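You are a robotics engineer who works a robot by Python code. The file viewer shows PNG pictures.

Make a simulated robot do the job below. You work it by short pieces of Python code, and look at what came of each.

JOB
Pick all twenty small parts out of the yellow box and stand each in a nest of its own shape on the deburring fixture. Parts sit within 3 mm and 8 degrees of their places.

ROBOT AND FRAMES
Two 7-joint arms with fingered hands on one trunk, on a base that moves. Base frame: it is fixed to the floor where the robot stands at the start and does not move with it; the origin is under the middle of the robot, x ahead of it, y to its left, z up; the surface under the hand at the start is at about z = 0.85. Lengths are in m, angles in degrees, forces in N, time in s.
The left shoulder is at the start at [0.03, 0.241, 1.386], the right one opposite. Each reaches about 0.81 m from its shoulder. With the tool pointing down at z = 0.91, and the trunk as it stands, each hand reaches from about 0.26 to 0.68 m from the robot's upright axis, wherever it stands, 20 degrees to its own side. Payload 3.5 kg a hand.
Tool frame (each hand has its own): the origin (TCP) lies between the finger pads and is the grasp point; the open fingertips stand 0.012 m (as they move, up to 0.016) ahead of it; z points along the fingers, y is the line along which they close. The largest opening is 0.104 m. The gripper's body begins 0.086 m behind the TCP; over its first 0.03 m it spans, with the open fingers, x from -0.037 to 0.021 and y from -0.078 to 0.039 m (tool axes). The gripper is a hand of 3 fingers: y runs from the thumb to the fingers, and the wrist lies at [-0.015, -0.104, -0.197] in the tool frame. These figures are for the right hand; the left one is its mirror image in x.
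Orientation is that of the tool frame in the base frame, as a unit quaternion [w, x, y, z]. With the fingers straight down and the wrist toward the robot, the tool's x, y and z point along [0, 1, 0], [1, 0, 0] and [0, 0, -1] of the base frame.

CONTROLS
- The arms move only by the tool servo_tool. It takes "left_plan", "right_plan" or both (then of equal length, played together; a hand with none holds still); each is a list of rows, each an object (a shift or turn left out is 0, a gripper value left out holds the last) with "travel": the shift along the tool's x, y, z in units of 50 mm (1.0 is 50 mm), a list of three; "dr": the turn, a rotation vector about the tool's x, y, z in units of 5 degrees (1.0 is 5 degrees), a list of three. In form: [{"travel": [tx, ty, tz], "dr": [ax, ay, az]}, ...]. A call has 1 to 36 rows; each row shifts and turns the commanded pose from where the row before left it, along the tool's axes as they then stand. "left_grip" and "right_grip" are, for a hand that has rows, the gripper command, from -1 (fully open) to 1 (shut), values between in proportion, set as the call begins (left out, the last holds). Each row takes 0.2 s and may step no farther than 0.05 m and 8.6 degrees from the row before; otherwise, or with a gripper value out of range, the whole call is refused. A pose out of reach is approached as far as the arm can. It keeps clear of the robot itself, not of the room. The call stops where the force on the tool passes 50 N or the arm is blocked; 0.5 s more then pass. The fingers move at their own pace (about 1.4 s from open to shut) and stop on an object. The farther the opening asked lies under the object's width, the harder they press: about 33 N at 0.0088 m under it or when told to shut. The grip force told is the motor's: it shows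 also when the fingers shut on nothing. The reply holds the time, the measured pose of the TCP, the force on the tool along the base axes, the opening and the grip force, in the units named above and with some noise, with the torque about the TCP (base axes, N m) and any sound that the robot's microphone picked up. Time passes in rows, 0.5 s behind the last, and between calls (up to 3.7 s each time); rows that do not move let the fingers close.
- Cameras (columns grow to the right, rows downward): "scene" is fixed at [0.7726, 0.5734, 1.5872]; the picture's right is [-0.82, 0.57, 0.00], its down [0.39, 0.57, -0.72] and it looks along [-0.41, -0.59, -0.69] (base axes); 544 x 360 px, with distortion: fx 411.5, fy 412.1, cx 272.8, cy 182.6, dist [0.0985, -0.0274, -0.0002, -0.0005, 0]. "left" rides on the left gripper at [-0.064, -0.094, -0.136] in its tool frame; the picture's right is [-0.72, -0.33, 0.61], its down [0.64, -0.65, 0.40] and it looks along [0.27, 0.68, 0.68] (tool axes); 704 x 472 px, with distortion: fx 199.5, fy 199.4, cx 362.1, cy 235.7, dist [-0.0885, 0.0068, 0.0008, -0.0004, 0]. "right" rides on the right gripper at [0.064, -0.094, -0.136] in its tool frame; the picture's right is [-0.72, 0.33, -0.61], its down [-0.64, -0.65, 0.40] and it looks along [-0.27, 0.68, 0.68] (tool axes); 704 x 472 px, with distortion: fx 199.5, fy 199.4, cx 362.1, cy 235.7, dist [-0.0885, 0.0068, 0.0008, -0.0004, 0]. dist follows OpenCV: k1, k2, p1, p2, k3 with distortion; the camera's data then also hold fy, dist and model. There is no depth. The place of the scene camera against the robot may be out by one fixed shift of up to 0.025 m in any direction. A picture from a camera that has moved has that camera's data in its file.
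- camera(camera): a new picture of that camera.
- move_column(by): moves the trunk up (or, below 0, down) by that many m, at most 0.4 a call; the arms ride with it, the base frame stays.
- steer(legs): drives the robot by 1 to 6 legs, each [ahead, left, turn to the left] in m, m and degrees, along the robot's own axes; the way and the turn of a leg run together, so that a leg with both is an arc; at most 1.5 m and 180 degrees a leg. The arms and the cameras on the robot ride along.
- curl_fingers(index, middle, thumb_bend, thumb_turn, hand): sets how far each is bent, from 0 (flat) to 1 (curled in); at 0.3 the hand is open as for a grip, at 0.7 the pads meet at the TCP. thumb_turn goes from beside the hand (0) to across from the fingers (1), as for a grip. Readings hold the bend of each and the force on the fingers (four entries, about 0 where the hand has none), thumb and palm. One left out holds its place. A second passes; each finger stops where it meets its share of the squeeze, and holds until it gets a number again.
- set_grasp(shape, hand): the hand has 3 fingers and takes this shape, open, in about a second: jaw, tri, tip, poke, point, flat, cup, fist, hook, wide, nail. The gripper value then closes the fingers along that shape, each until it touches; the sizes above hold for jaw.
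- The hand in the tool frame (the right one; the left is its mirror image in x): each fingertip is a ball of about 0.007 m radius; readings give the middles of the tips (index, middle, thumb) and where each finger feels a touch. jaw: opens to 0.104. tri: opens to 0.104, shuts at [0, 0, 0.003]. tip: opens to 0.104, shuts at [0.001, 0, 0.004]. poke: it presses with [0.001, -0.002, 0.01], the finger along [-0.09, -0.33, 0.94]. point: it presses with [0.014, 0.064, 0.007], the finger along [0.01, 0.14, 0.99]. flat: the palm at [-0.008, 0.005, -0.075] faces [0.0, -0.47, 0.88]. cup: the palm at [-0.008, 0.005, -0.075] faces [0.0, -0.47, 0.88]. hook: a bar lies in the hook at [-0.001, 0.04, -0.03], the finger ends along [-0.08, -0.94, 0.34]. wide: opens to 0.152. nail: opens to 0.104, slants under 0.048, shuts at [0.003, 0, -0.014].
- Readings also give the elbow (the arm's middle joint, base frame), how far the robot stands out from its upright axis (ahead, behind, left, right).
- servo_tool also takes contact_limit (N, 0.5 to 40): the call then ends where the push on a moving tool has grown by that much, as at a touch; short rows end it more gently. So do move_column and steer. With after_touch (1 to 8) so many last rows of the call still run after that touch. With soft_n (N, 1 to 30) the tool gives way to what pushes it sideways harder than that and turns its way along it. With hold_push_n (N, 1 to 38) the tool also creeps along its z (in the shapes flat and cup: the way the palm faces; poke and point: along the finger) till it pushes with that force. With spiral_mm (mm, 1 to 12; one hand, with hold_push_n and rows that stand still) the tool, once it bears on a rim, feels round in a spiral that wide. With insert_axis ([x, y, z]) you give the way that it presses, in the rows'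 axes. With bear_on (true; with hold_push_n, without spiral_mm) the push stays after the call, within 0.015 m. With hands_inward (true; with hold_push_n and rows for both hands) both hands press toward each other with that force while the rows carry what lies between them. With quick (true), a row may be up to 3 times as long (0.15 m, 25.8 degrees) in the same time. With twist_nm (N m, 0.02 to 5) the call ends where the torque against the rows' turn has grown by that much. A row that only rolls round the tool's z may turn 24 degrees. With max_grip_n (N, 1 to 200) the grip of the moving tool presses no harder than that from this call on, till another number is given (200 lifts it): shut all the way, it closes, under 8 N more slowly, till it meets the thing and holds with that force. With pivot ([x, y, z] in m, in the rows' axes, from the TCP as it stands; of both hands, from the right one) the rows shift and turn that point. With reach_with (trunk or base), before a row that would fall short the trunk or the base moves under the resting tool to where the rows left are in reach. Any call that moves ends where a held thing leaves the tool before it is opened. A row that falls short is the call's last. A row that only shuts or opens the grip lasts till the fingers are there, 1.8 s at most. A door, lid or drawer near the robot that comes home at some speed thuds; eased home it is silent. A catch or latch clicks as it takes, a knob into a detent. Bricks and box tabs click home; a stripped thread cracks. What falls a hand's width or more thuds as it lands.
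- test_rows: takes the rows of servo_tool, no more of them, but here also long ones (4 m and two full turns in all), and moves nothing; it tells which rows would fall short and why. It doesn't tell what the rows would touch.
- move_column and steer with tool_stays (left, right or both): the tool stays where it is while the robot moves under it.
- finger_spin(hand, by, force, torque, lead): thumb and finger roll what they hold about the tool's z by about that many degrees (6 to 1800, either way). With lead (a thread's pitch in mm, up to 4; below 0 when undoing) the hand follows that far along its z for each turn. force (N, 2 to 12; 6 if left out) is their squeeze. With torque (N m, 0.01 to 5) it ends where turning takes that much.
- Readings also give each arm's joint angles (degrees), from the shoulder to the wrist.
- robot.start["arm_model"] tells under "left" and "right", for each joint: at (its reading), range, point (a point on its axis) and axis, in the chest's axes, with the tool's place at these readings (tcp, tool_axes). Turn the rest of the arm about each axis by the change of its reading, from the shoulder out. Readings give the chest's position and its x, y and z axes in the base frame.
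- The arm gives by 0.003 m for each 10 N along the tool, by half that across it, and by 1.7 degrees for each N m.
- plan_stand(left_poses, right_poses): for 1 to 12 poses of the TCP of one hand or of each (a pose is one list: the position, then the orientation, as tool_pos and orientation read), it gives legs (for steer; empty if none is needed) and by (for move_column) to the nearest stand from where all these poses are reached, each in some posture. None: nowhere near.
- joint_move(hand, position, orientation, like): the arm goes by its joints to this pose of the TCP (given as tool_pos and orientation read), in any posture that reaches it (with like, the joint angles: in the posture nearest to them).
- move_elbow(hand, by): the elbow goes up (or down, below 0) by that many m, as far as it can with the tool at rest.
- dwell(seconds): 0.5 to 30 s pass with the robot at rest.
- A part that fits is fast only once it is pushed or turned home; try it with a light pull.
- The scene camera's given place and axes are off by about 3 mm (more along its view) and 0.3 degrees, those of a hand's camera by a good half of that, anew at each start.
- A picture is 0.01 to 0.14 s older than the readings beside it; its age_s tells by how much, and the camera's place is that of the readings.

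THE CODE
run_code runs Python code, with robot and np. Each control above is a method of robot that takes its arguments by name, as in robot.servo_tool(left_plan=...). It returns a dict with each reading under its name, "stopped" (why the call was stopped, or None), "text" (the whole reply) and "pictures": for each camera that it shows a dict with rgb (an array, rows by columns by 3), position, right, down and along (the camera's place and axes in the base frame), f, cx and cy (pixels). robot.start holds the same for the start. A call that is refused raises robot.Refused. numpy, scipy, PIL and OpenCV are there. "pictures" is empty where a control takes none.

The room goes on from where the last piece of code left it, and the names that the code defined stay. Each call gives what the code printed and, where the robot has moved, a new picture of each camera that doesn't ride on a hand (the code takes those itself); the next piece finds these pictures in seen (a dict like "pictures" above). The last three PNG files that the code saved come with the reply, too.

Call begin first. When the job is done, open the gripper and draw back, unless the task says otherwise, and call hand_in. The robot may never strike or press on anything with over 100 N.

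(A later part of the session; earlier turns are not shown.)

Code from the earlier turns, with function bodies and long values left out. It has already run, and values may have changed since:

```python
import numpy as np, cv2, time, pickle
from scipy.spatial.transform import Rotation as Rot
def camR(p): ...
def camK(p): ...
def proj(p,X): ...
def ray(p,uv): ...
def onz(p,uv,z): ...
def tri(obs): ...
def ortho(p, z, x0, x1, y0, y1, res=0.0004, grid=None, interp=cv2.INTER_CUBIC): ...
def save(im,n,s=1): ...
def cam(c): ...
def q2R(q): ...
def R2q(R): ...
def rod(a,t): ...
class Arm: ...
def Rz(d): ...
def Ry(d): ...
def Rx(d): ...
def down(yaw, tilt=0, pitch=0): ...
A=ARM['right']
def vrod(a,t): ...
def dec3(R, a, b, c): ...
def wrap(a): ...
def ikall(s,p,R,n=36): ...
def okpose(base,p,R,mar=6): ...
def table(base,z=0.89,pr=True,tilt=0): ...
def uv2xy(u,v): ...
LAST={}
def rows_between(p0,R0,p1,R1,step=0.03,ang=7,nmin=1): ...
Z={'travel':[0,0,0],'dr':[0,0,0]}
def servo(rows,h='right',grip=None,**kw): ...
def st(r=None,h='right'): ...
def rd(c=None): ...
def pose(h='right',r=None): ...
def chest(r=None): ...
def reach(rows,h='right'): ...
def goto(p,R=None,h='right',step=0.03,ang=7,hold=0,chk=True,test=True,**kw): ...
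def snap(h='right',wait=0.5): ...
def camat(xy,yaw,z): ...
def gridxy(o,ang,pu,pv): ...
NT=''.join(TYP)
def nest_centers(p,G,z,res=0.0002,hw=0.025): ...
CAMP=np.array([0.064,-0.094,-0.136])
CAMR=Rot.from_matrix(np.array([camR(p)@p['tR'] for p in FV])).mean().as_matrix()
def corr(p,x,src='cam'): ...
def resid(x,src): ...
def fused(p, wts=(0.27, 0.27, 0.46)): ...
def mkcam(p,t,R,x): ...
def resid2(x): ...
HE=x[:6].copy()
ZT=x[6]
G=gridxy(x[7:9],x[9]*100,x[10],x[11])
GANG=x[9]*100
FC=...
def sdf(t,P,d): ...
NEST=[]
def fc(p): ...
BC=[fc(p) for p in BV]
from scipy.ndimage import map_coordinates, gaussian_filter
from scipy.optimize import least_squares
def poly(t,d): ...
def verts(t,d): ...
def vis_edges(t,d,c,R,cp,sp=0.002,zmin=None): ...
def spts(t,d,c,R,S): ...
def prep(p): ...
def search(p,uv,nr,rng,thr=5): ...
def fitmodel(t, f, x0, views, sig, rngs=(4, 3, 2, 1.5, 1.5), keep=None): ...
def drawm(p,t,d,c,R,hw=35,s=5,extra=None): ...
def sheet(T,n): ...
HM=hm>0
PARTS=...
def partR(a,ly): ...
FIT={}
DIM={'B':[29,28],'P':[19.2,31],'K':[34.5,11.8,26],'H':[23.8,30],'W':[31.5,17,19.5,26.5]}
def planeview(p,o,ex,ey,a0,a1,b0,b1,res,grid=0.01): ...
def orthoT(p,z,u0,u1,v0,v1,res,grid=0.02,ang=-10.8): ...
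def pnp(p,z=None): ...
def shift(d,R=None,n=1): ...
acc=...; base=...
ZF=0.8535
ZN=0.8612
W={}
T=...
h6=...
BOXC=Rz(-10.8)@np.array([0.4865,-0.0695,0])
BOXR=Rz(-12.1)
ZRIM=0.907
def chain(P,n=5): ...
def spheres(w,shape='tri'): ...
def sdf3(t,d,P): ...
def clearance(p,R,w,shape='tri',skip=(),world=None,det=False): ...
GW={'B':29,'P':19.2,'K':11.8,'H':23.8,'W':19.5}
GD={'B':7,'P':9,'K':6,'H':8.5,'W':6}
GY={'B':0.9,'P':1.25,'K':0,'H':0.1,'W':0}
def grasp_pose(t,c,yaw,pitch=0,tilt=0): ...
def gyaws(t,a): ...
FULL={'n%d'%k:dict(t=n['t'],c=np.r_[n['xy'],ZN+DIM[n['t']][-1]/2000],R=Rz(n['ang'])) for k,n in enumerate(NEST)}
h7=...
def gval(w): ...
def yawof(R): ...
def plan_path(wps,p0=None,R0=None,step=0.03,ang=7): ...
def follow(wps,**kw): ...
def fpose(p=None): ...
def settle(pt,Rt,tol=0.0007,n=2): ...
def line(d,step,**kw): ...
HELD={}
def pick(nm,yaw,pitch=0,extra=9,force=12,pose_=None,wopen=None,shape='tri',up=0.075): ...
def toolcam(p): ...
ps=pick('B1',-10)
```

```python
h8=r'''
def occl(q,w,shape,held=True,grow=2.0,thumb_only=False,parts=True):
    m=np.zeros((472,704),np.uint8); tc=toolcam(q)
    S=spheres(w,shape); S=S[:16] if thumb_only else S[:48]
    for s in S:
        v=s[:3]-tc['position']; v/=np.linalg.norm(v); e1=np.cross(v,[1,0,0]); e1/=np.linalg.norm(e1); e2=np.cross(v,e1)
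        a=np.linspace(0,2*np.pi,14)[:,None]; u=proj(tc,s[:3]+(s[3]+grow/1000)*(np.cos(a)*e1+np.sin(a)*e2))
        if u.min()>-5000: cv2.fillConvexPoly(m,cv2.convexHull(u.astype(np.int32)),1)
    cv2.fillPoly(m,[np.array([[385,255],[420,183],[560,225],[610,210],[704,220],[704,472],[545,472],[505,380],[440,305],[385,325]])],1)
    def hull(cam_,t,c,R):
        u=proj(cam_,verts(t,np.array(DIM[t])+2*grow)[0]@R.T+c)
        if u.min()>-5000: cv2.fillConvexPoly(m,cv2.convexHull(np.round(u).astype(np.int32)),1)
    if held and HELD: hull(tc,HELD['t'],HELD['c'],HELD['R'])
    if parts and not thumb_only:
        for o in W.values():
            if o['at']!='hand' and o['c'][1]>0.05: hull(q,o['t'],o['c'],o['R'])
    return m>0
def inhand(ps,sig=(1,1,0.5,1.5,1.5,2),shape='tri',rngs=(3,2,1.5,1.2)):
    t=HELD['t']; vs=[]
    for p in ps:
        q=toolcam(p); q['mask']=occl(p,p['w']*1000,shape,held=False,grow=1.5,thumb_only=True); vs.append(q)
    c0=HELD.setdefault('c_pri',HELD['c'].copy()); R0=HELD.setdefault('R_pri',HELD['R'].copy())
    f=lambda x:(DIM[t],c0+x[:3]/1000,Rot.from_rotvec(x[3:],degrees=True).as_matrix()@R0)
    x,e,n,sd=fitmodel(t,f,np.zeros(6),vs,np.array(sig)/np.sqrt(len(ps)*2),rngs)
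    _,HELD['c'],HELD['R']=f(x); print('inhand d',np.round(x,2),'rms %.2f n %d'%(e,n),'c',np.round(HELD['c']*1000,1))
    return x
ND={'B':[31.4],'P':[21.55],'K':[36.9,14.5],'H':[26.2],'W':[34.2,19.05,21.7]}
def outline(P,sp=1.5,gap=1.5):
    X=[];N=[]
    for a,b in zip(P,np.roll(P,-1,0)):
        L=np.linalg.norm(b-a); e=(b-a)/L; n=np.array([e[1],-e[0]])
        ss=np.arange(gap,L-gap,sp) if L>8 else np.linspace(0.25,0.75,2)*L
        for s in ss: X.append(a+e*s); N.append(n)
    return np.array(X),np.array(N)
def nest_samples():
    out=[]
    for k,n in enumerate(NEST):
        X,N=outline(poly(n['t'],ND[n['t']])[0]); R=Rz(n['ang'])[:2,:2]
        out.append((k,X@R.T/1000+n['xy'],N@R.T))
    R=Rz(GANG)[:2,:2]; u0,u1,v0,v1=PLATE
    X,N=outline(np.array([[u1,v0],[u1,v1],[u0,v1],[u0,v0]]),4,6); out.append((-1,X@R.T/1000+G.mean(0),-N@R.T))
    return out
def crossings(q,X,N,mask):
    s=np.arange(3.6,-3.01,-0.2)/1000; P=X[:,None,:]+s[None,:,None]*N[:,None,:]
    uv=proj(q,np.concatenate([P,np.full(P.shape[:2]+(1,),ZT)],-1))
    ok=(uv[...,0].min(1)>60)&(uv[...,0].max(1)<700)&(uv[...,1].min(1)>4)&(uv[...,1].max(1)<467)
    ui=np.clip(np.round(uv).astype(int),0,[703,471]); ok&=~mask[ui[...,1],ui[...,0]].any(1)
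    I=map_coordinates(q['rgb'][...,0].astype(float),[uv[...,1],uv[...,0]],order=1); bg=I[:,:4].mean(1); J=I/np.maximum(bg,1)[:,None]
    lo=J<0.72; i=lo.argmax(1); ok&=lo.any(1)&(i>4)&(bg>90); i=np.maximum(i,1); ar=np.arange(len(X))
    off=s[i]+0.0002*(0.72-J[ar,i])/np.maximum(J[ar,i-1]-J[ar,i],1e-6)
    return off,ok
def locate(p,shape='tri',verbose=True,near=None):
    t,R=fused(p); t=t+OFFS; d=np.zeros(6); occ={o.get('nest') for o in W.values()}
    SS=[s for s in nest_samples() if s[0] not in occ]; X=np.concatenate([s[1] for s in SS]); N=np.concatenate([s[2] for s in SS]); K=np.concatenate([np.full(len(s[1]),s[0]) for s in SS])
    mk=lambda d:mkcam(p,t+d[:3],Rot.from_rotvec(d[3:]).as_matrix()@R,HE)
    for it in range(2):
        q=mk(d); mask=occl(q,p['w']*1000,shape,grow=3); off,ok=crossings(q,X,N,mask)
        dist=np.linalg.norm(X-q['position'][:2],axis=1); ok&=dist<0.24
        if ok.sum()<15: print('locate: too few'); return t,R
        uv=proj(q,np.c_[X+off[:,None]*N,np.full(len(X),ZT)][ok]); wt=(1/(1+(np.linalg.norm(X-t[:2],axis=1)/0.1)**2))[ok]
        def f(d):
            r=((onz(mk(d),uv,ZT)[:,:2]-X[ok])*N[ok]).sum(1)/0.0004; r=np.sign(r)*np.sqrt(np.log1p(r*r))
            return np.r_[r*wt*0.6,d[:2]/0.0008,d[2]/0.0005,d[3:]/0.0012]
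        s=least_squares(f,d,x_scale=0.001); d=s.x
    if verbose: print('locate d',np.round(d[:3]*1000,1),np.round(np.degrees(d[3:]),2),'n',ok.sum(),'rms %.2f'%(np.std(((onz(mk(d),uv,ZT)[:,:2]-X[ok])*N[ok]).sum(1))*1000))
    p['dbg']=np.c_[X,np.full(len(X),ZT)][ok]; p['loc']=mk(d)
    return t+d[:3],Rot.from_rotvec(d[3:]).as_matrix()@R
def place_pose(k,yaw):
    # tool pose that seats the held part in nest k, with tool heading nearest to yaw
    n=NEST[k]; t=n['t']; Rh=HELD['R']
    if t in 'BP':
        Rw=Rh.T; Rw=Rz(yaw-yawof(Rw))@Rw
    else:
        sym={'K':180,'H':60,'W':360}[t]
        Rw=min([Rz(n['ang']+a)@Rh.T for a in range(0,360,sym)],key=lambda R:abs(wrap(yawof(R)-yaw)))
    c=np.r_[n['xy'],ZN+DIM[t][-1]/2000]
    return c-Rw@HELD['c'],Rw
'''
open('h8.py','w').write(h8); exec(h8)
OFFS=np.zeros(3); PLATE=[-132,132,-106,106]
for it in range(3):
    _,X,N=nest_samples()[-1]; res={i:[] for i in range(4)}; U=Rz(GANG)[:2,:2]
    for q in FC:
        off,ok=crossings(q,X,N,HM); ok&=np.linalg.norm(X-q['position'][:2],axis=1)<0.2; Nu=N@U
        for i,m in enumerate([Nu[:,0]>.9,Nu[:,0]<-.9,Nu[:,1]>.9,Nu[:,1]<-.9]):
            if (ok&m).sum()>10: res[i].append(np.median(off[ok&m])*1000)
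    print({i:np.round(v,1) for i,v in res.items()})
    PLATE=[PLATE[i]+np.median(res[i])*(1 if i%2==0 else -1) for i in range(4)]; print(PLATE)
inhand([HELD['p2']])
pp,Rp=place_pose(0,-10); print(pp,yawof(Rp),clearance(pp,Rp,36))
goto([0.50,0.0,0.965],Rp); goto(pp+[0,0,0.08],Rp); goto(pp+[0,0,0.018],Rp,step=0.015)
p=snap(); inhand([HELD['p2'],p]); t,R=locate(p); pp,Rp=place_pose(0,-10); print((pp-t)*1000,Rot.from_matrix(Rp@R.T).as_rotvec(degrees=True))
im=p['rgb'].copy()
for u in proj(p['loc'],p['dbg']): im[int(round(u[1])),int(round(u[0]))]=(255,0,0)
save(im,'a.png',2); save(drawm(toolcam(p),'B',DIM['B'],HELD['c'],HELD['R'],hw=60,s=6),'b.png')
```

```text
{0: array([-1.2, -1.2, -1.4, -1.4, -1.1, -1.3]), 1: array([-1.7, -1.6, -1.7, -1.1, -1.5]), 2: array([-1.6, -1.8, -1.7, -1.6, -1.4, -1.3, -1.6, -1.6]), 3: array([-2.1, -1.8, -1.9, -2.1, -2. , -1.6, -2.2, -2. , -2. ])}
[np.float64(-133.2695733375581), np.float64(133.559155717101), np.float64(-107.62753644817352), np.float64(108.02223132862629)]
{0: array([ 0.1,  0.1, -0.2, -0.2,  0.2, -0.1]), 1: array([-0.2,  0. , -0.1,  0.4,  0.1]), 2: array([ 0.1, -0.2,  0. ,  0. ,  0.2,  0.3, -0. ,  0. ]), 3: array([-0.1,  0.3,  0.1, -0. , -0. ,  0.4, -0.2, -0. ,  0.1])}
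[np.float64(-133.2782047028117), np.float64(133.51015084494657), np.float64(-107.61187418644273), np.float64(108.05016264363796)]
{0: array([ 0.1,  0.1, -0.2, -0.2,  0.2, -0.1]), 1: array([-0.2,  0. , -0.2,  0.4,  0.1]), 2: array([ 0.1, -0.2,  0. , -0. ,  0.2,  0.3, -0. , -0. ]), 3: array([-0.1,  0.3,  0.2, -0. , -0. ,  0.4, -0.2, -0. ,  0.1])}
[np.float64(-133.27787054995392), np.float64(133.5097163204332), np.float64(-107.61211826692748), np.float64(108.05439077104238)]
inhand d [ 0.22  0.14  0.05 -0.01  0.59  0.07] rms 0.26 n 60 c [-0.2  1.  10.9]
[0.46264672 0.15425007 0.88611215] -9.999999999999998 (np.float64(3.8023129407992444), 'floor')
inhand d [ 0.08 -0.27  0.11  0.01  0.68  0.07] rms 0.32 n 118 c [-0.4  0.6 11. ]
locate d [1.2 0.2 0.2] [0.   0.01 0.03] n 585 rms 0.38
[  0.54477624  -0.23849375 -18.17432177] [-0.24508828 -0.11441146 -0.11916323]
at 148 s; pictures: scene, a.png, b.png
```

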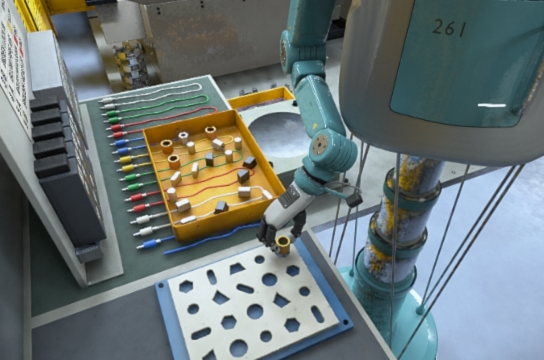

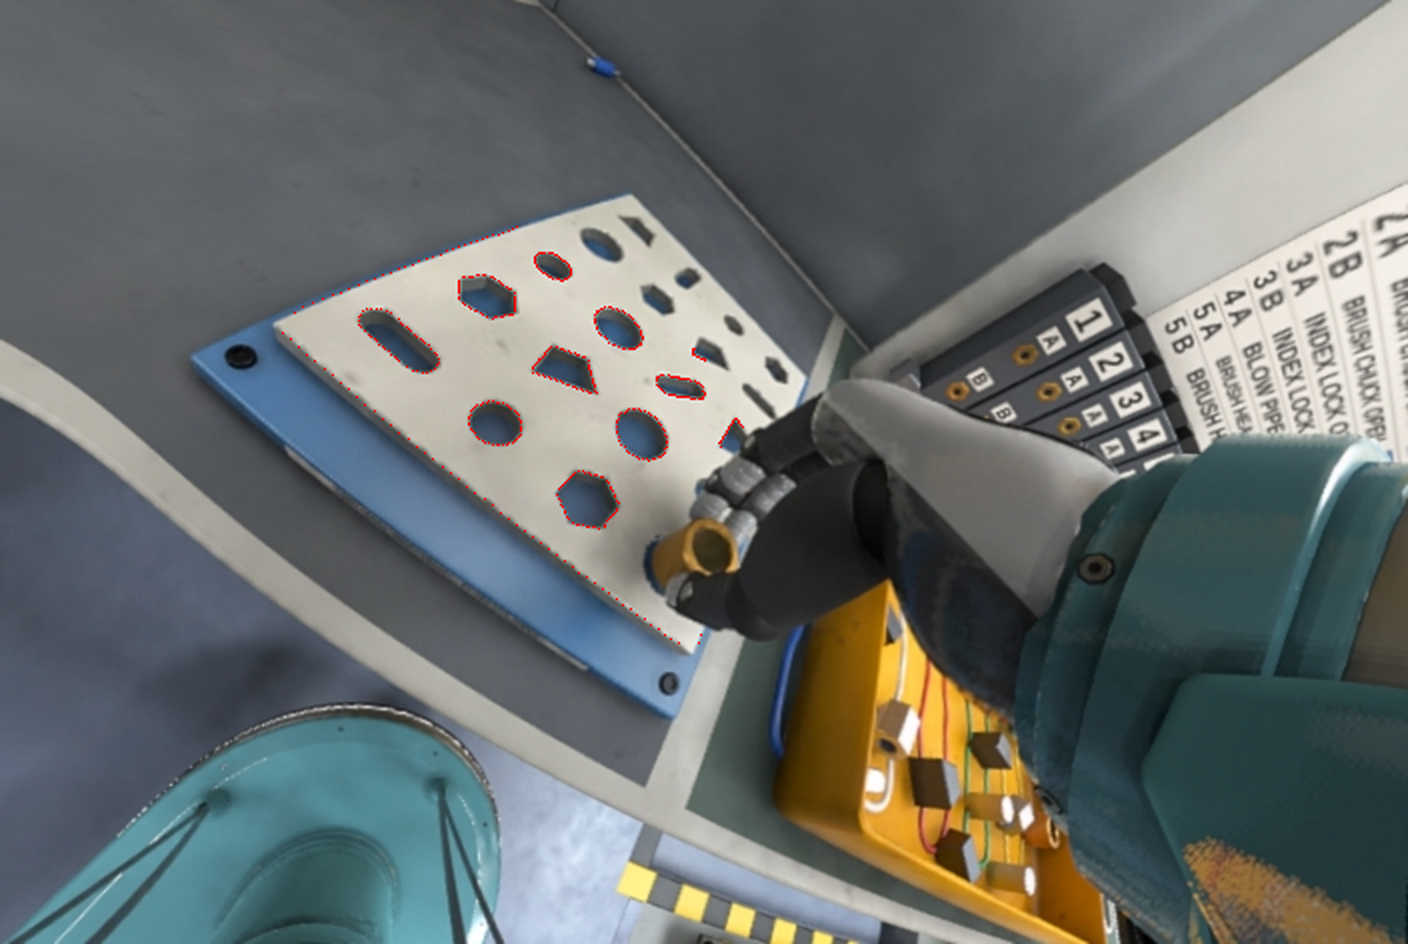

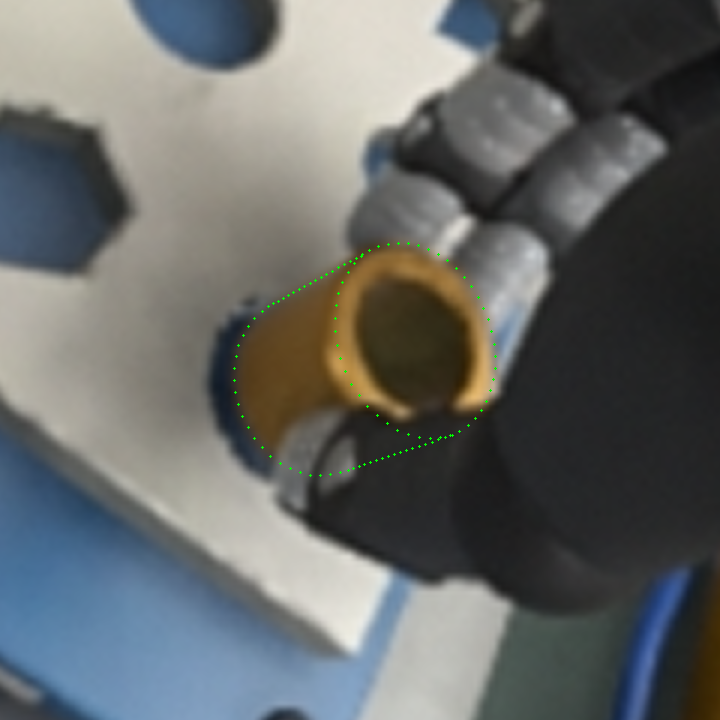

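```python
src=h8[h8.index('def locate'):h8.index('def place_pose')].replace("ok&=dist<0.24","ok&=(dist<0.24)&((K>=0)|(((q['position'][:2]-X)*N).sum(1)>-0.005))")
exec(src)
def align(k,yaw,hs=(0.0175,0.0150,0.0135),shape='tri',tol=0.00045,refit=True):
    for i,h in enumerate(hs):
        p=snap(); t,R=locate(p,shape); pp,Rp=place_pose(k,yaw); e=pp-t; a=Rot.from_matrix(Rp@R.T).as_rotvec(degrees=True)
        print(' align e',np.round(e*1000,2),np.round(a,2))
        if np.linalg.norm(e[:2])<tol and np.abs(a).max()<0.7: break
        if i==len(hs)-1: break
        servo(rows_between(t,R,pp+[0,0,hs[i+1]],Rp,0.01,3))
    HELD['last']=(p,t,R,pp,Rp); return e
def insert(e,lim=4,over=0.0012):
    z0=LAST['r']['right_tool_pos'][2]
    d=np.array([0,0,e[2]-over]); n=int(np.ceil(-d[2]/0.001))
    rows=shift(d,n=n); l=shift([e[0],e[1],0])[0]['travel']
    rows=[{'travel':[a+b for a,b in zip(rows[0]['travel'],l)],'dr':[0,0,0]}]+rows[1:]
    r=servo(rows,contact_limit=lim); print('insert',r['stopped'],r['right_wrist_force'])
    p=snap(); t,R=locate(p); pp=HELD['last'][3]
    print(' left to seat',np.round((pp-t)*1000,2),LAST['r']['right_mean force'],LAST['r']['right_finger forces']); HELD['pin']=p
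    return (pp-t)*1000
e=align(0,-10); rem=insert(e)
save(drawm(toolcam(HELD['pin']),'B',DIM['B'],HELD['c'],HELD['R'],hw=60,s=6),'b.png')
```

```text
locate d [1.  0.2 0.3] [0.01 0.   0.01] n 534 rms 0.37
 align e [  0.72  -0.2  -18.26] [-0.25 -0.11 -0.1 ]
locate d [ 1.2 -0.   0.5] [0.01 0.   0.01] n 535 rms 0.34
 align e [  0.65  -0.19 -15.1 ] [ 0.43 -0.02 -0.1 ]
locate d [0.7 0.1 0.4] [0.01 0.   0.01] n 535 rms 0.34
 align e [  0.04   0.1  -13.04] [0.05 0.33 0.42]
insert None [0.0, -0.4, 1.0]
locate d [0.9 0.2 0.1] [ 0.    0.01 -0.01] n 532 rms 0.33
 left to seat [-0.19  0.   -0.62] [-0.27, -0.04, 1.26] [6.1, 5.9, 0.1, 0.0, 11.7, 0.0]
at 154 s; pictures: scene, b.png
```

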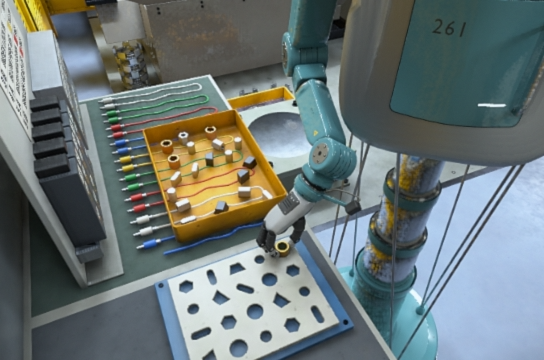

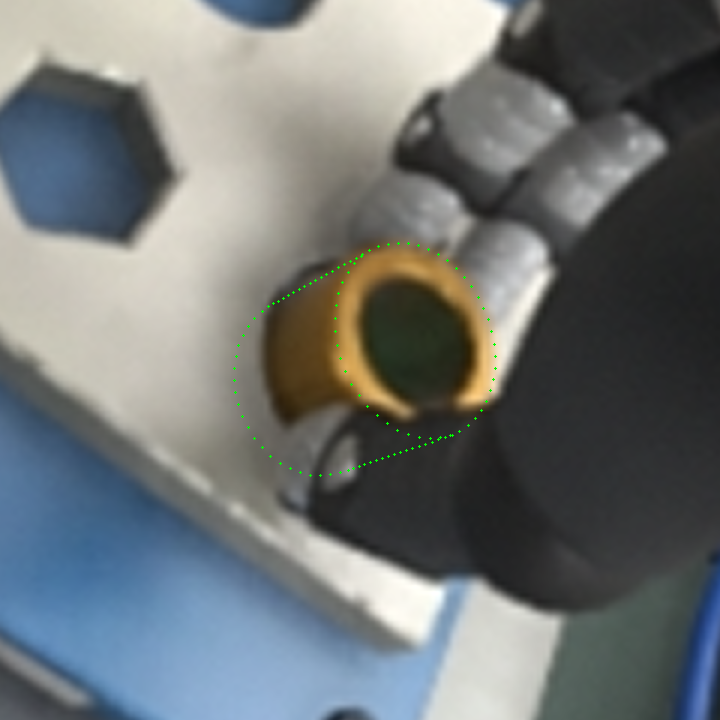

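```python
ZN=0.8617
def release(k,extra=6,up=0.075,wopen=None):
    t=HELD['t']; n=NEST[k]; w=wopen or GW[t]+extra
    r=servo([Z]*5,grip=gval(w)); print('open',r['right_width'],r['right_finger forces'],r['right_mean force'])
    assert max(r['right_finger forces'])<1.0
    r=line([0,0,0.02],0.004,contact_limit=5)
    if r['stopped']: raise RuntimeError('touch on the way up '+r['stopped'])
    W[HELD['nm']].update(at='nest',nest=k,c=np.r_[n['xy'],ZN+DIM[t][-1]/2000],R=Rz(n['ang']),ly=0); nm=HELD['nm']; HELD.clear()
    line([0,0,up-0.02],0.015); return nm
def showplaced(nm,fn='b.png'):
    p=snap(); q=mkcam(p,*locate(p,verbose=False),HE); o=W[nm]; return drawm(q,o['t'],DIM[o['t']],o['c'],o['R'],hw=45,s=5)
release(0); goto(pose()[0]+[0.04,-0.03,0]); save(showplaced('B1'),'b.png')
```

```text
open 0.035 [0.1, 0.1, 0.0, 0.0, 0.0, 0.0] [0.05, -0.03, 0.63]
at 160 s; pictures: scene, b.png
```

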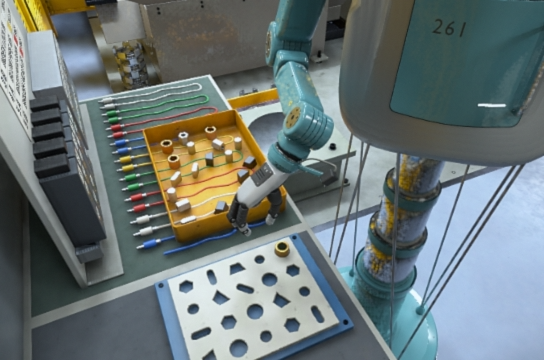

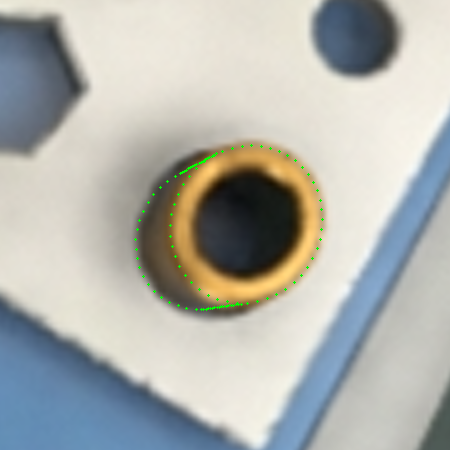

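```python
def carry(k,yaw,via=None):
    pp,Rp=place_pose(k,yaw); w=GW[HELD['t']]+6
    cl=min(clearance(pp+[0,0,dz],Rp,w) for dz in np.arange(0,0.04,0.005)); print('place clearance',cl,'yaw',round(yawof(Rp))); assert cl[0]>0.3
    for v in (via or []): goto(*v)
    goto(pp+[0,0,0.075],Rp); goto(pp+[0,0,0.019],Rp,step=0.015)
    p=snap(); HELD['p3']=p; inhand([HELD['p2'],p])
def do(nm,pyaw,k,yaw,pitch=0,via=None,**kw):
    assert W[nm]['t']==NT[k] and k not in {o.get('nest') for o in W.values()}
    pick(nm,pyaw,pitch,**kw); x=inhand([HELD['p2']])
    return finish(k,yaw,via)
def heldpics(keys=('p0','p2','p3','pin')):
    return [drawm(toolcam(HELD[s]),HELD['t'],DIM[HELD['t']],HELD['c'],HELD['R'],hw=36,s=5) for s in keys if s in HELD]
def finish(k,yaw,via=None):
    carry(k,yaw,via); e=align(k,yaw); rem=insert(e); T=heldpics(); PICS.append(T); save(sheet(T,4),'b.png')
    if rem[2]<-1.8: raise RuntimeError('not seated')
    nm=release(k); print('== placed',nm,k)
PICS=[]
def canreach(p,R,via=()):
    rows=plan_path(list(via)+[(p+[0,0,0.075],R),(p,R)],step=0.05,ang=8.5)
    if len(rows)>36: rows=plan_path(list(via)+[(p+[0,0,0.075],R),(p,R)],step=0.1,ang=20)
    return reach(rows) or 'ok'
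for nm,y in [('W1',104),('W1',-75),('W2',-28),('W2',151),('K4',-36),('K4',143),('K3',121),('K3',-58),('P2',60),('B2',55)]:
    print(nm,y,canreach(*grasp_pose(W[nm]['t'],W[nm]['c'],y))[:170])
for k,y in [(8,79),(8,-100),(6,19),(6,-161),(13,19),(19,-11),(19,169),(18,79),(9,34),(12,-11),(3,-11)]:
    print(k,y,canreach(*grasp_pose(NT[k],FULL['n%d'%k]['c'],y))[:170])
```

```text
W1 104 ok
W1 -75 ok
W2 -28 ok
W2 151 ok
K4 -36 ok
K4 143 ok
K3 121 ok
K3 -58 ok
P2 60 ok
B2 55 ok
8 79 ok
8 -100 row 10, 11 (row 10: the arm would meet the robot's body; short by 0.006 m and 8.0 degrees; another posture of the arm reaches the last pose; with reach_with the robot loo
6 19 ok
6 -161 row 8, 9, 10, 11, 12, 13, 14, 15, 16, 17, 18 (row 8: the arm would meet the robot's body; short by 0.007 m and 8.0 degrees; another posture of the arm reaches the last po
13 19 ok
19 -11 ok
19 169 row 20, 21, 22, 23, 24 (row 20: the arm is stretched; short by 0.008 m and 5.0 degrees; the last pose is in reach with the trunk moved by -0.25 m; with reach_with the rob
18 79 ok
9 34 ok
12 -11 ok
3 -11 ok
at 160 s; pictures: scene
```

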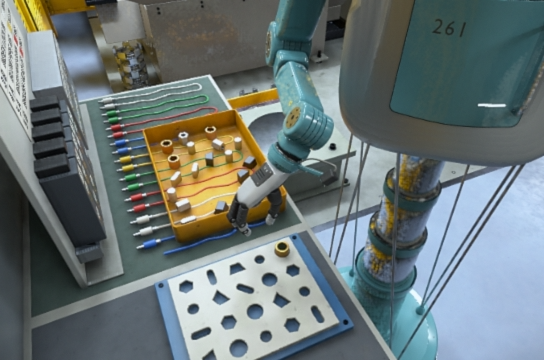

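```python
goto([0.5,0.0,0.965],down(-40))
pick('W1',W['W1']['a']); inhand([HELD['p2']])
save(sheet(heldpics(('p0','p1','p2')),3),'a.png',1.4)
```

```text
pick clearance (np.float64(14.799999999999923), 'floor')
at grasp err [ 0.7 -0.4  0.6] w 0.0289
held w 0.0127 [[0.0093, 0.0131, 0.0045], [-0.0071, 0.0128, 0.0041], [0.0, -0.017, 0.0036]] [6.4, 5.7, 0.0, 0.1, 12.1, 0.1] [-0.35, 0.09, -0.11]
Traceback (most recent call last):
  File "code31", line 2, in <module>
    pick('W1',W['W1']['a']); inhand([HELD['p2']])
    ~~~~^^^^^^^^^^^^^^^^^^^
AssertionError
at 172 s; pictures: scene
```

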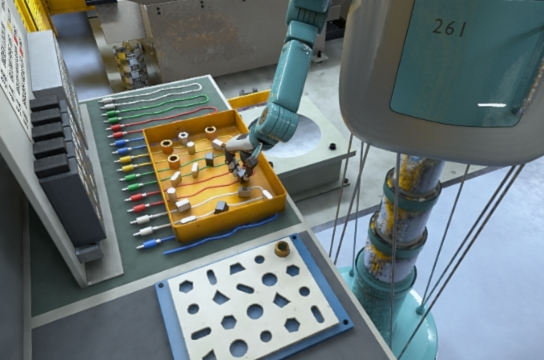

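```python
p=snap(); r=LAST['r']; print(r['right_width'],r['right_fingertips'],r['right_finger forces'])
save(sheet([drawm(toolcam(q),'W',DIM['W'],HELD['c'],HELD['R'],hw=45,s=6,extra=q['tips']) for q in (HELD['p0'],p)]+[drawm(toolcam(p),None,None,HELD['c'],None,hw=45,s=6)],3),'a.png'); print(HELD['c'])
```

```text
0.0127 [[0.0093, 0.0131, 0.0045], [-0.0071, 0.0128, 0.0041], [0.0, -0.017, 0.0036]] [6.4, 5.6, 0.0, 0.1, 12.1, 0.0]
[-0.00066681 -0.00062257  0.01111678]
at 173 s; pictures: scene, a.png
```

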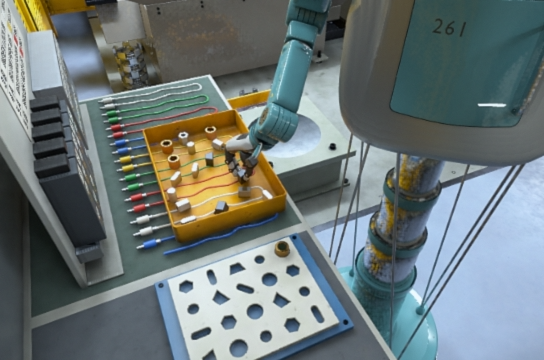

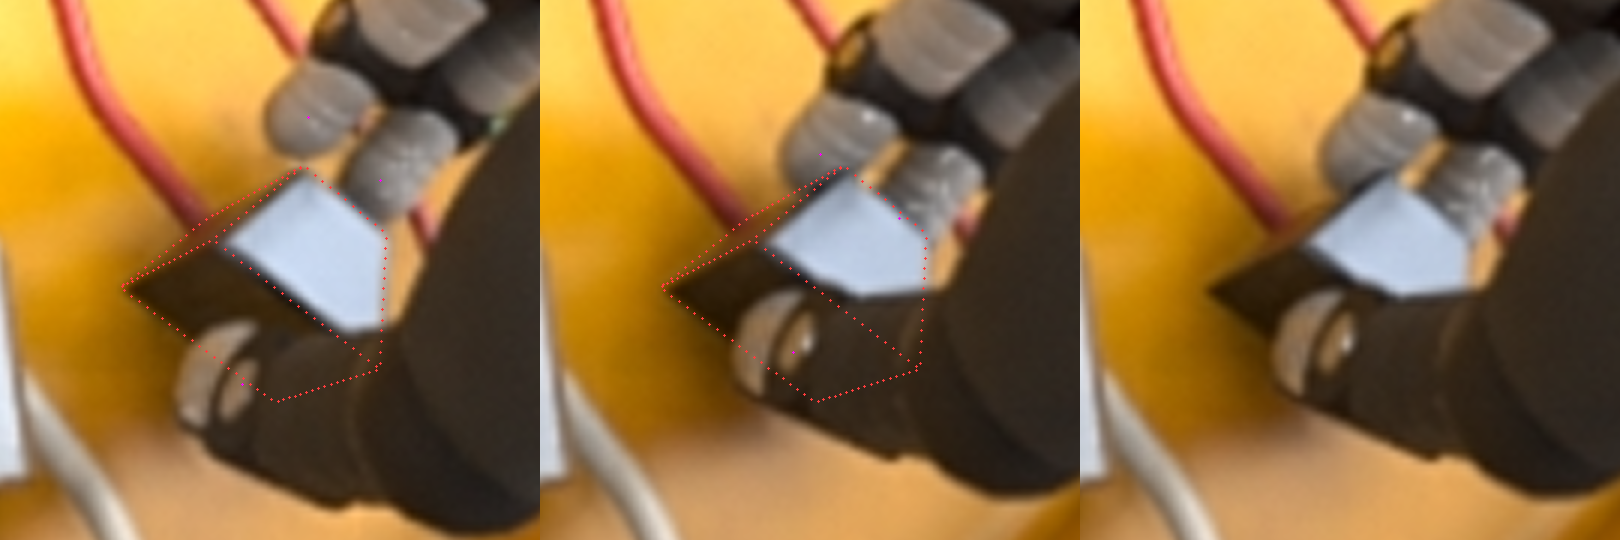

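```python
src=h7[h7.index('def pick'):h7.index('def toolcam')].replace("    assert r['right_width']>GW[t]/1000-0.006\n    line","    assert r['right_width']>max(0.003,GW[t]/1000-0.0095)\n    return lift(up)\ndef lift(up=0.075):\n    o=W[HELD['nm']]; p0=HELD['p0']; p1=HELD['p1']\n    line")
exec(src); open('pick.py','w').write(src)
lift(); inhand([HELD['p2']])
finish(6,19,via=[([0.5,0.05,0.965],down(-20))])
goto(pose()[0]+[0.03,-0.03,0.005]); save(showplaced('W1'),'a.png')
```

```text
lifted pos [ 0.4073 -0.0987  0.9533] F [-0.7, -1.0, -0.4] w 0.0131 gf 11.8 q [-53.  13.   8. 130. -18. -95. 120.] el [ 0.17 -0.17  1.24] stop None [-0.03, 0.26, -1.0]
inhand d [-1.3  -0.47 -0.01 -0.31 -0.25  2.21] rms 0.29 n 74 c [-2.  -1.1 11.1]
place clearance (np.float64(3.7159985699687352), 'floor') yaw 21
inhand d [-0.49 -0.37  0.06  0.04 -0.36  1.4 ] rms 0.30 n 121 c [-1.2 -1.  11.2]
locate d [-0.1 -0.6 -0.6] [0.02 0.   0.01] n 496 rms 0.27
 align e [-1.390e+00 -1.000e-02 -1.844e+01] [-0.07 -0.16 -0.77]
locate d [ 0.8 -0.8  0. ] [-0.   -0.01 -0.01] n 491 rms 0.30
 align e [ -0.12   0.5  -15.01] [ 0.34 -0.53  0.21]
locate d [ 0.7 -0.2 -0. ] [0.01 0.   0.  ] n 469 rms 0.31
 align e [  0.56  -0.67 -13.62] [-0.07  0.37  0.16]
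insert stopped in row 15 (right hand): the force on the tool changed by as much as was asked; the commanded pose now lies on the row's line, as far along as the tool got [0.1, -0.1, 0.5]
locate d [ 0.8 -0.5  0.1] [0.01 0.   0.  ] n 450 rms 0.32
 left to seat [-0.52 -0.4  -0.57] [0.51, 0.04, 0.07] [7.6, 5.6, 0.0, 0.0, 12.7, 0.0]
open 0.0261 [0.0, 0.0, 0.0, 0.0, 0.4, 0.0] [0.61, 0.4, 0.56]
== placed W1 6
at 194 s; pictures: scene, b.png, a.png
```

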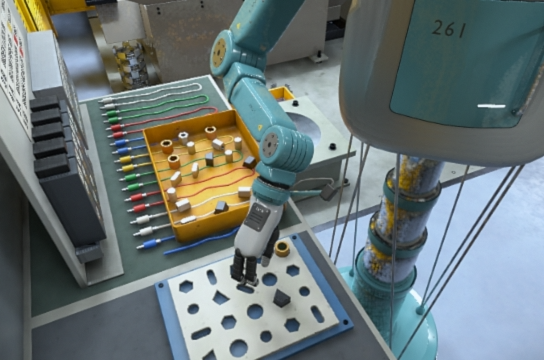

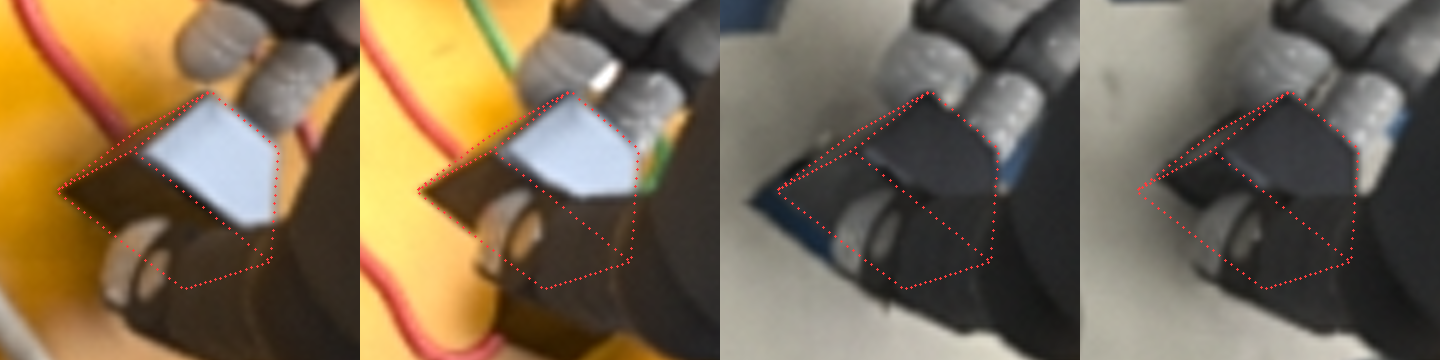

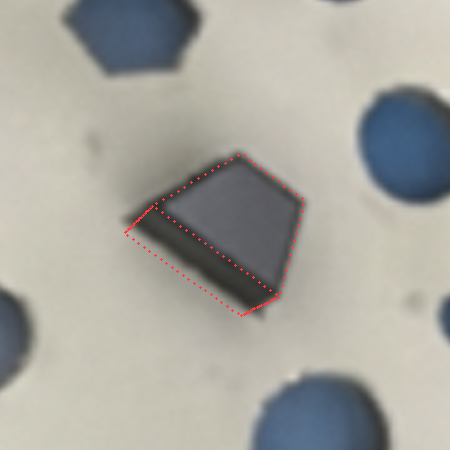

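```python
OFFS=np.array([0.0006,-0.0002,0.0001])
goto([0.54,0.0,0.965],down(-20))
do('K4',-36.9,12,-11,via=[([0.56,0.0,0.965],down(-20))])
```

```text
pick clearance (np.float64(7.517860690251304), 'K3')
at grasp err [-0.1  0.2  0.3] w 0.0213
held w 0.01 [[0.0086, 0.0122, 0.0047], [-0.0083, 0.0134, 0.0037], [0.0, -0.0109, 0.0017]] [5.1, 5.3, 0.0, 0.0, 10.3, 0.1] [0.17, 0.06, -0.16]
lifted pos [ 0.4953 -0.1865  0.9527] F [-0.4, -0.3, -0.5] w 0.0089 gf 12.0 q [-61.  15.  32. 119.  -2. -52.  77.] el [ 0.16 -0.2   1.27] stop None [0.1, 0.26, -0.1]
inhand d [ 0.77  0.52  0.01 -0.56  0.13  0.76] rms 0.25 n 54 c [ 0.4  0.6 10.6]
place clearance (np.float64(2.926601187815179), 'floor') yaw -10
inhand d [ 0.44  0.25  0.01 -0.44  0.41  0.14] rms 0.31 n 95 c [ 0.1  0.3 10.6]
locate d [-0.4  0.1  0.3] [0.02 0.03 0.  ] n 790 rms 0.33
 align e [ -0.78   0.17 -19.16] [-0.5  -0.01 -1.07]
locate d [-0.4  0.9  0.3] [0.02 0.02 0.01] n 780 rms 0.34
 align e [ -0.64   0.24 -15.68] [ 0.11 -0.05  0.24]
locate d [ 0.1  1.1 -0.1] [0.01 0.02 0.03] n 779 rms 0.31
 align e [  0.34  -0.11 -13.42] [ 0.06 -0.1   0.28]
insert stopped in row 15 (right hand): the force on the tool changed by as much as was asked; the commanded pose now lies on the row's line, as far along as the tool got [0.8, 0.1, 0.8]
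locate d [-0.1  0.7  0.5] [0.02 0.03 0.  ] n 745 rms 0.36
 left to seat [-0.16  0.36 -0.61] [0.12, 0.22, 0.19] [5.7, 4.7, 0.1, 0.1, 10.8, 0.1]
open 0.0163 [0.1, 0.0, 0.1, 0.0, 0.5, 0.0] [0.25, 0.33, 0.71]
== placed K4 12
at 226 s; pictures: scene, b.png
```

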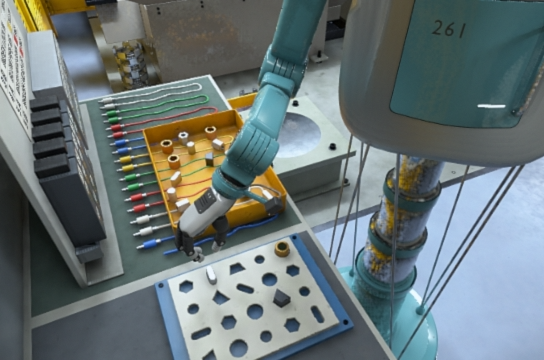

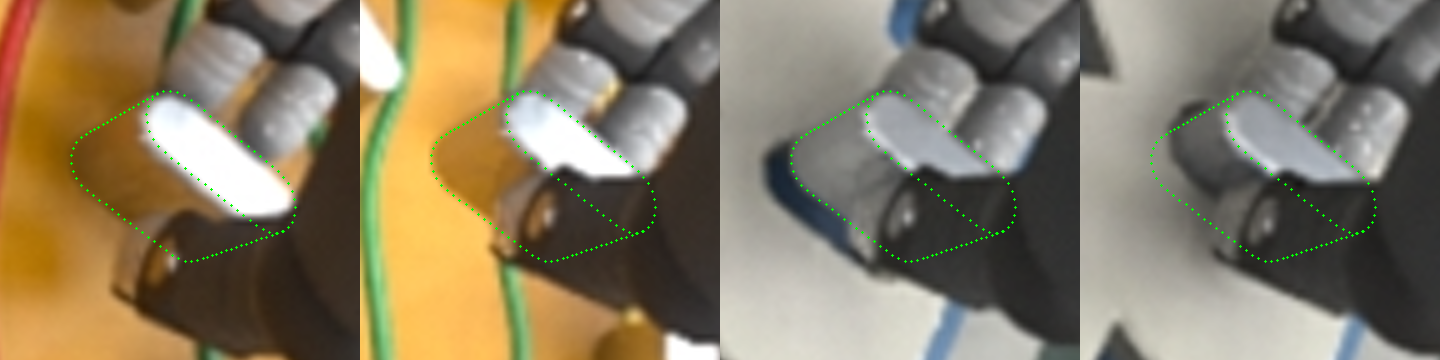

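```python
OFFS=np.array([0.0003,0.0,0.0002])
goto([0.54,0.0,0.965],down(-20))
do('W2',W['W2']['a'],19,-11,via=[([0.56,0.0,0.965],down(-20))])
goto([0.58,0.05,0.965],down(40)); goto([0.55,-0.1,0.965],down(90))
do('K3',W['K3']['a']+90,18,79,via=[([0.58,0.05,0.965],down(85))])
save(sheet(PICS[-2]+PICS[-1],4),'b.png')
```

```text
pick clearance (np.float64(6.824008706599195), 'P2')
at grasp err [-1.  -0.7  0.1] w 0.0299
held w 0.0167 [[0.0087, 0.0149, 0.0033], [-0.0079, 0.015, 0.004], [0.0002, -0.0147, 0.0031]] [4.8, 5.4, 0.0, 0.0, 10.0, 0.0] [-0.43, 0.0, 0.09]
lifted pos [ 0.4459 -0.203   0.9518] F [0.9, -0.3, -0.6] w 0.0163 gf 12.3 q [-66.   4.  36. 118.   3. -37.  60.] el [ 0.11 -0.18  1.3 ] stop None [0.23, -0.1, -1.07]
inhand d [-0.18 -0.07 -0.03  0.33 -0.91 -0.36] rms 0.26 n 80 c [ 0.9  0.4 10.6]
place clearance (np.float64(3.355080284420329), 'floor') yaw -11
inhand d [-0.09 -0.22  0.06  0.04 -0.67 -0.29] rms 0.26 n 147 c [ 1.   0.2 10.7]
locate d [0.  0.5 0. ] [-0.02  0.    0.  ] n 435 rms 0.34
 align e [ -0.57   0.04 -18.08] [-0.09  0.19  0.54]
locate d [-0.1 -0.2  0.4] [-0.03  0.    0.01] n 431 rms 0.31
 align e [  0.35  -0.02 -14.86] [-0.13  0.19  0.02]
insert None [-0.7, -0.1, 1.0]
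locate d [0.5 0.1 0.2] [-0.02  0.   -0.  ] n 398 rms 0.32
 left to seat [-0.42 -0.35 -0.81] [-0.07, 0.23, 0.28] [4.7, 5.5, 0.0, 0.1, 10.2, 0.1]
open 0.0248 [0.1, 0.1, 0.1, 0.0, 1.3, 0.1] [0.32, -0.08, 1.68]
Traceback (most recent call last):
  File "code35", line 3, in <module>
    do('W2',W['W2']['a'],19,-11,via=[([0.56,0.0,0.965],down(-20))])
    ~~^^^^^^^^^^^^^^^^^^^^^^^^^^^^^^^^^^^^^^^^^^^^^^^^^^^^^^^^^^^^^
  File "code30", line 10, in do
    return finish(k,yaw,via)
  File "code30", line 16, in finish
    nm=release(k); print('== placed',nm,k)
  File "code29", line 5, in release
    assert max(r['right_finger forces'])<1.0
           ^^^^^^^^^^^^^^^^^^^^^^^^^^^^^^^^^
AssertionError
at 256 s; pictures: scene, b.png
```

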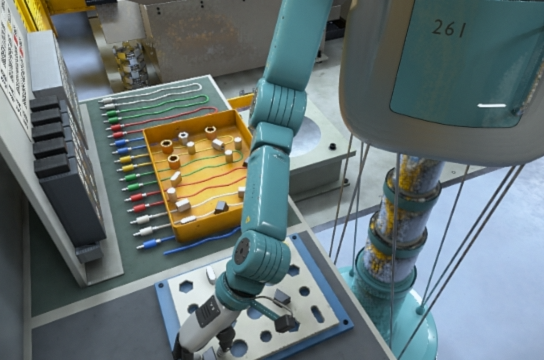

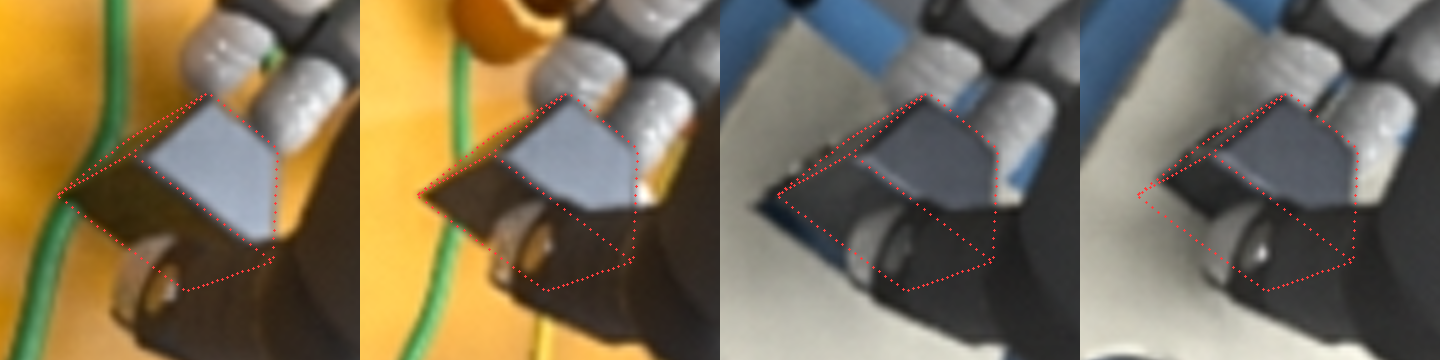

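```python
def release(k,extra=6,up=0.075,wopen=None):
    t=HELD['t']; n=NEST[k]; w=wopen or GW[t]+extra
    r=servo([Z]*5,grip=gval(w)); print('open',r['right_width'],r['right_finger forces'],r['right_mean force'])
    r=line([0,0,0.003],0.001); print(' ',r['right_finger forces'])
    assert max(r['right_finger forces'])<0.6
    r=line([0,0,0.018],0.004,contact_limit=5)
    if r['stopped']: raise RuntimeError('touch on the way up '+r['stopped'])
    W[HELD['nm']].update(at='nest',nest=k,c=np.r_[n['xy'],ZN+DIM[t][-1]/2000],R=Rz(n['ang']),ly=0); nm=HELD['nm']; HELD.clear()
    line([0,0,up-0.021],0.015); return nm
GD.update(K=5,W=5,B=6.5)
insert.__defaults__=(4,0.0006)
release(19); goto(pose()[0]+[0.02,-0.04,0.0]); save(showplaced('W2'),'a.png')
goto([0.58,0.05,0.965],down(40)); goto([0.55,-0.1,0.965],down(90))
do('K3',W['K3']['a']+90,18,79,via=[([0.58,0.05,0.965],down(85))])
```

```text
open 0.0253 [0.1, 0.2, 0.0, 0.0, 1.0, 0.0] [-0.13, -0.29, 1.41]
  [0.0, 0.1, 0.1, 0.1, 0.0, 0.0]
pick clearance (np.float64(11.729285159355447), 'wall')
at grasp err [0.7 0.4 0.1] w 0.0191
held w 0.009 [[0.0081, 0.0118, 0.0035], [-0.0083, 0.0126, 0.0037], [-0.0007, -0.0114, 0.0031]] [6.1, 4.9, 0.1, 0.0, 10.9, 0.0] [-0.09, 0.21, -0.17]
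lifted pos [ 0.5498 -0.1824  0.9536] F [-0.4, 0.0, -0.6] w 0.0090 gf 12.4 q [ -38.   50.   31.   64.   98.  -88. -132.] el [ 0.37 -0.22  1.28] stop None [-0.18, 0.06, -0.92]
inhand d [ 0.44  0.1   0.02 -0.63  1.16  0.07] rms 0.27 n 54 c [ 1.2  0.1 11.3]
place clearance (np.float64(3.4672798921989694), 'floor') yaw 79
inhand d [ 0.83  0.08  0.07 -0.08 -0.2   0.11] rms 0.29 n 112 c [ 1.6  0.1 11.3]
locate d [-0.3  0.9 -0.1] [-0.04 -0.02  0.04] n 865 rms 0.23
 align e [  1.05   0.4  -19.11] [1.06 1.28 0.26]
locate d [0.8 1.6 0.5] [-0.04 -0.02  0.04] n 854 rms 0.23
 align e [ -0.    -0.2  -15.31] [0.18 0.   0.24]
insert None [-0.3, -0.2, 3.4]
locate d [-0.6  0.1  0.1] [-0.05 -0.    0.03] n 827 rms 0.25
 left to seat [-0.23 -0.17 -0.37] [-0.02, -0.24, 1.94] [7.3, 5.2, 0.0, 0.0, 11.8, 0.0]
open 0.0176 [0.0, 0.0, 0.1, 0.0, 3.4, 0.1] [0.11, 0.17, 2.72]
  [0.0, 0.1, 0.1, 0.0, 0.0, 0.1]
== placed K3 18
at 297 s; pictures: scene, a.png, b.png
```

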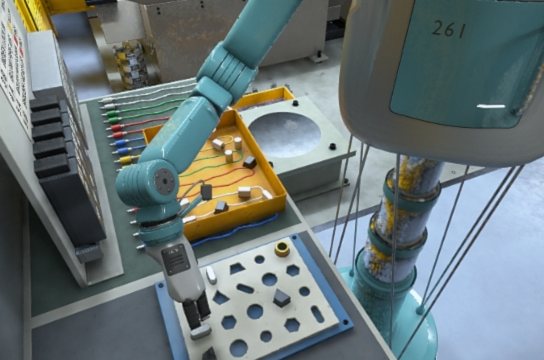

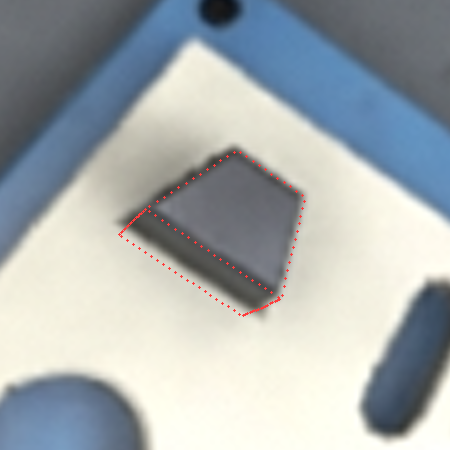

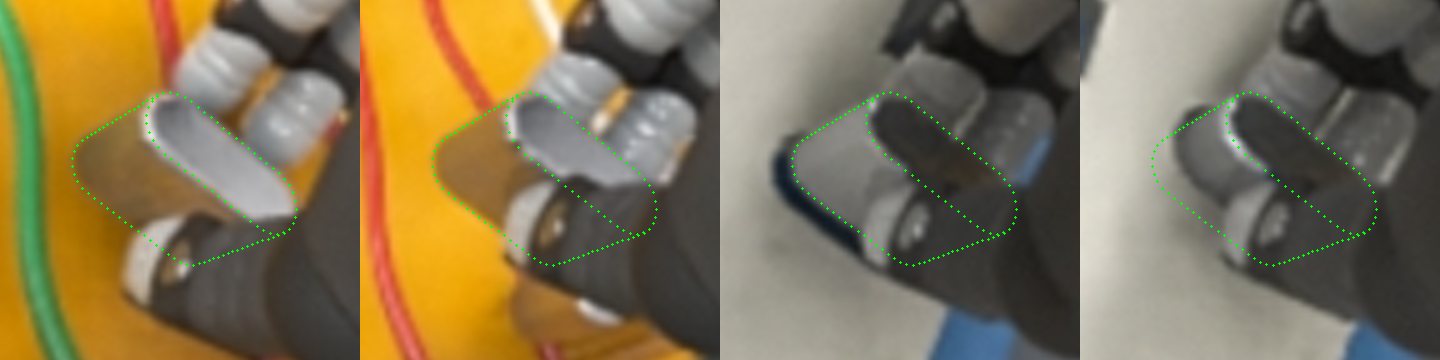

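```python
exec(h6[h6.index('def spheres'):h6.index('def sdf3')].replace('[0,-y,2.8,7.3]','[0,-y-1,3.0,8.8]'))
def finish(k,yaw,via=None):
    carry(k,yaw,via); e=align(k,yaw); rem=insert(e,over=-0.0008 if HELD['t'] in 'KW' else 0.0004); T=heldpics(); PICS.append(T); save(sheet(T,4),'b.png')
    if rem[2]<-2.8: raise RuntimeError('not seated')
    nm=release(k); print('== placed',nm,k)
occ={o.get('nest') for o in W.values()}
for k,n in enumerate(NEST):
    if k in occ or n['t'] in 'BP': continue
    for y in sorted(gyaws(n['t'],n['ang'])):
        if -70<y<150:
            d=clearance(*grasp_pose(n['t'],FULL['n%d'%k]['c'],y),GW[n['t']]+6,skip=['n%d'%k],world=FULL,det=True)
            print(k,n['t'],round(y),{a:float(b) for a,b in d.items() if b<5 and a!='floor'})
for nm,o in W.items():
    if o['at']!='box' or o['ly']: continue
    res=[]
    for y in gyaws(o['t'],o['a']):
        if not -110<y<140: continue
        for pt in (0,-10,10,-15,15,-20,20,-25,25):
            cl=min(clearance(grasp_pose(o['t'],o['c'],y,pt)[0]+[0,0,dz],down(y,0,pt),GW[o['t']]+8,skip=[nm]) for dz in (0,0.01,0.02,0.03))
            if cl[0]>3: res.append('%d/%d:%.0f'%(y,pt,cl[0])); break
    print(nm,' '.join(res))
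```

```text
1 H -41 {'n5': 1.4}
1 H 19 {'n5': -1.8}
1 H 79 {'n0': 2.3, 'n2': 1.4}
1 H 139 {}
3 K -11 {'n7': 3.4}
7 H -56 {}
7 H 4 {'n11': -2.6}
7 H 64 {}
7 H 124 {}
8 W 79 {'n9': 0.1}
9 K 34 {'n13': -0.6}
13 W 19 {'n17': 2.1}
14 H -56 {}
14 H 4 {'n10': 3.9, 'n18': -4.1}
14 H 64 {'n15': 0.4}
14 H 124 {}
16 H -26 {}
16 H 34 {}
16 H 94 {'panel': -5.0, 'n17': -2.5}
B2 -100/0:10 -90/0:8 -80/0:8 -70/0:10 -60/0:10 -50/0:7 -40/0:6 -30/-10:10 -20/-10:7 -10/-10:4 0/-10:3 10/-10:3 20/-10:5 30/-10:7 40/0:4 50/0:10 60/0:15 70/0:15 80/0:14 90/0:15 100/0:15 110/0:15 120/0:15
B3 -80/-25:3 -70/-25:3 -60/-20:4 -50/-15:5 -40/-10:6 -30/-10:7 30/-10:4 50/10:4 60/10:5 70/10:3 80/10:3 110/10:6 120/0:6
B4 -20/-15:4 -10/0:9 0/0:11 10/0:5 20/15:4
P1 80/-25:3
P2 -100/0:12 -90/0:9 -80/0:7 -70/0:5 -60/0:9 -50/0:13 -40/0:15 -30/0:15 -20/0:15 -10/0:15 0/0:15 10/0:15 20/0:13 30/0:12 40/0:12 50/0:14 60/0:15 70/0:15 80/0:12 90/0:11 100/0:12 110/0:15 120/0:11
P3 -100/0:9 -90/0:12 -80/0:7 -70/10:5 -60/15:3 50/0:4 60/0:7 70/0:10 80/0:7 90/-10:4 100/-25:4
P4 -100/-10:6 -90/-15:4 -80/-15:4 -70/-15:4 -60/-10:4 -50/-10:6 -40/0:7 -30/0:10 -20/0:11 -10/0:13 0/0:15 10/0:15 20/0:12 30/0:10 40/0:9 50/0:10 60/0:6 70/10:5 80/10:5 90/10:5 100/0:4 110/0:6 120/0:9
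K1 80/-25:4 -99/10:5
K2 0/20:4
H1 135/15:4
at 297 s; pictures: none, as the robot has not moved
```

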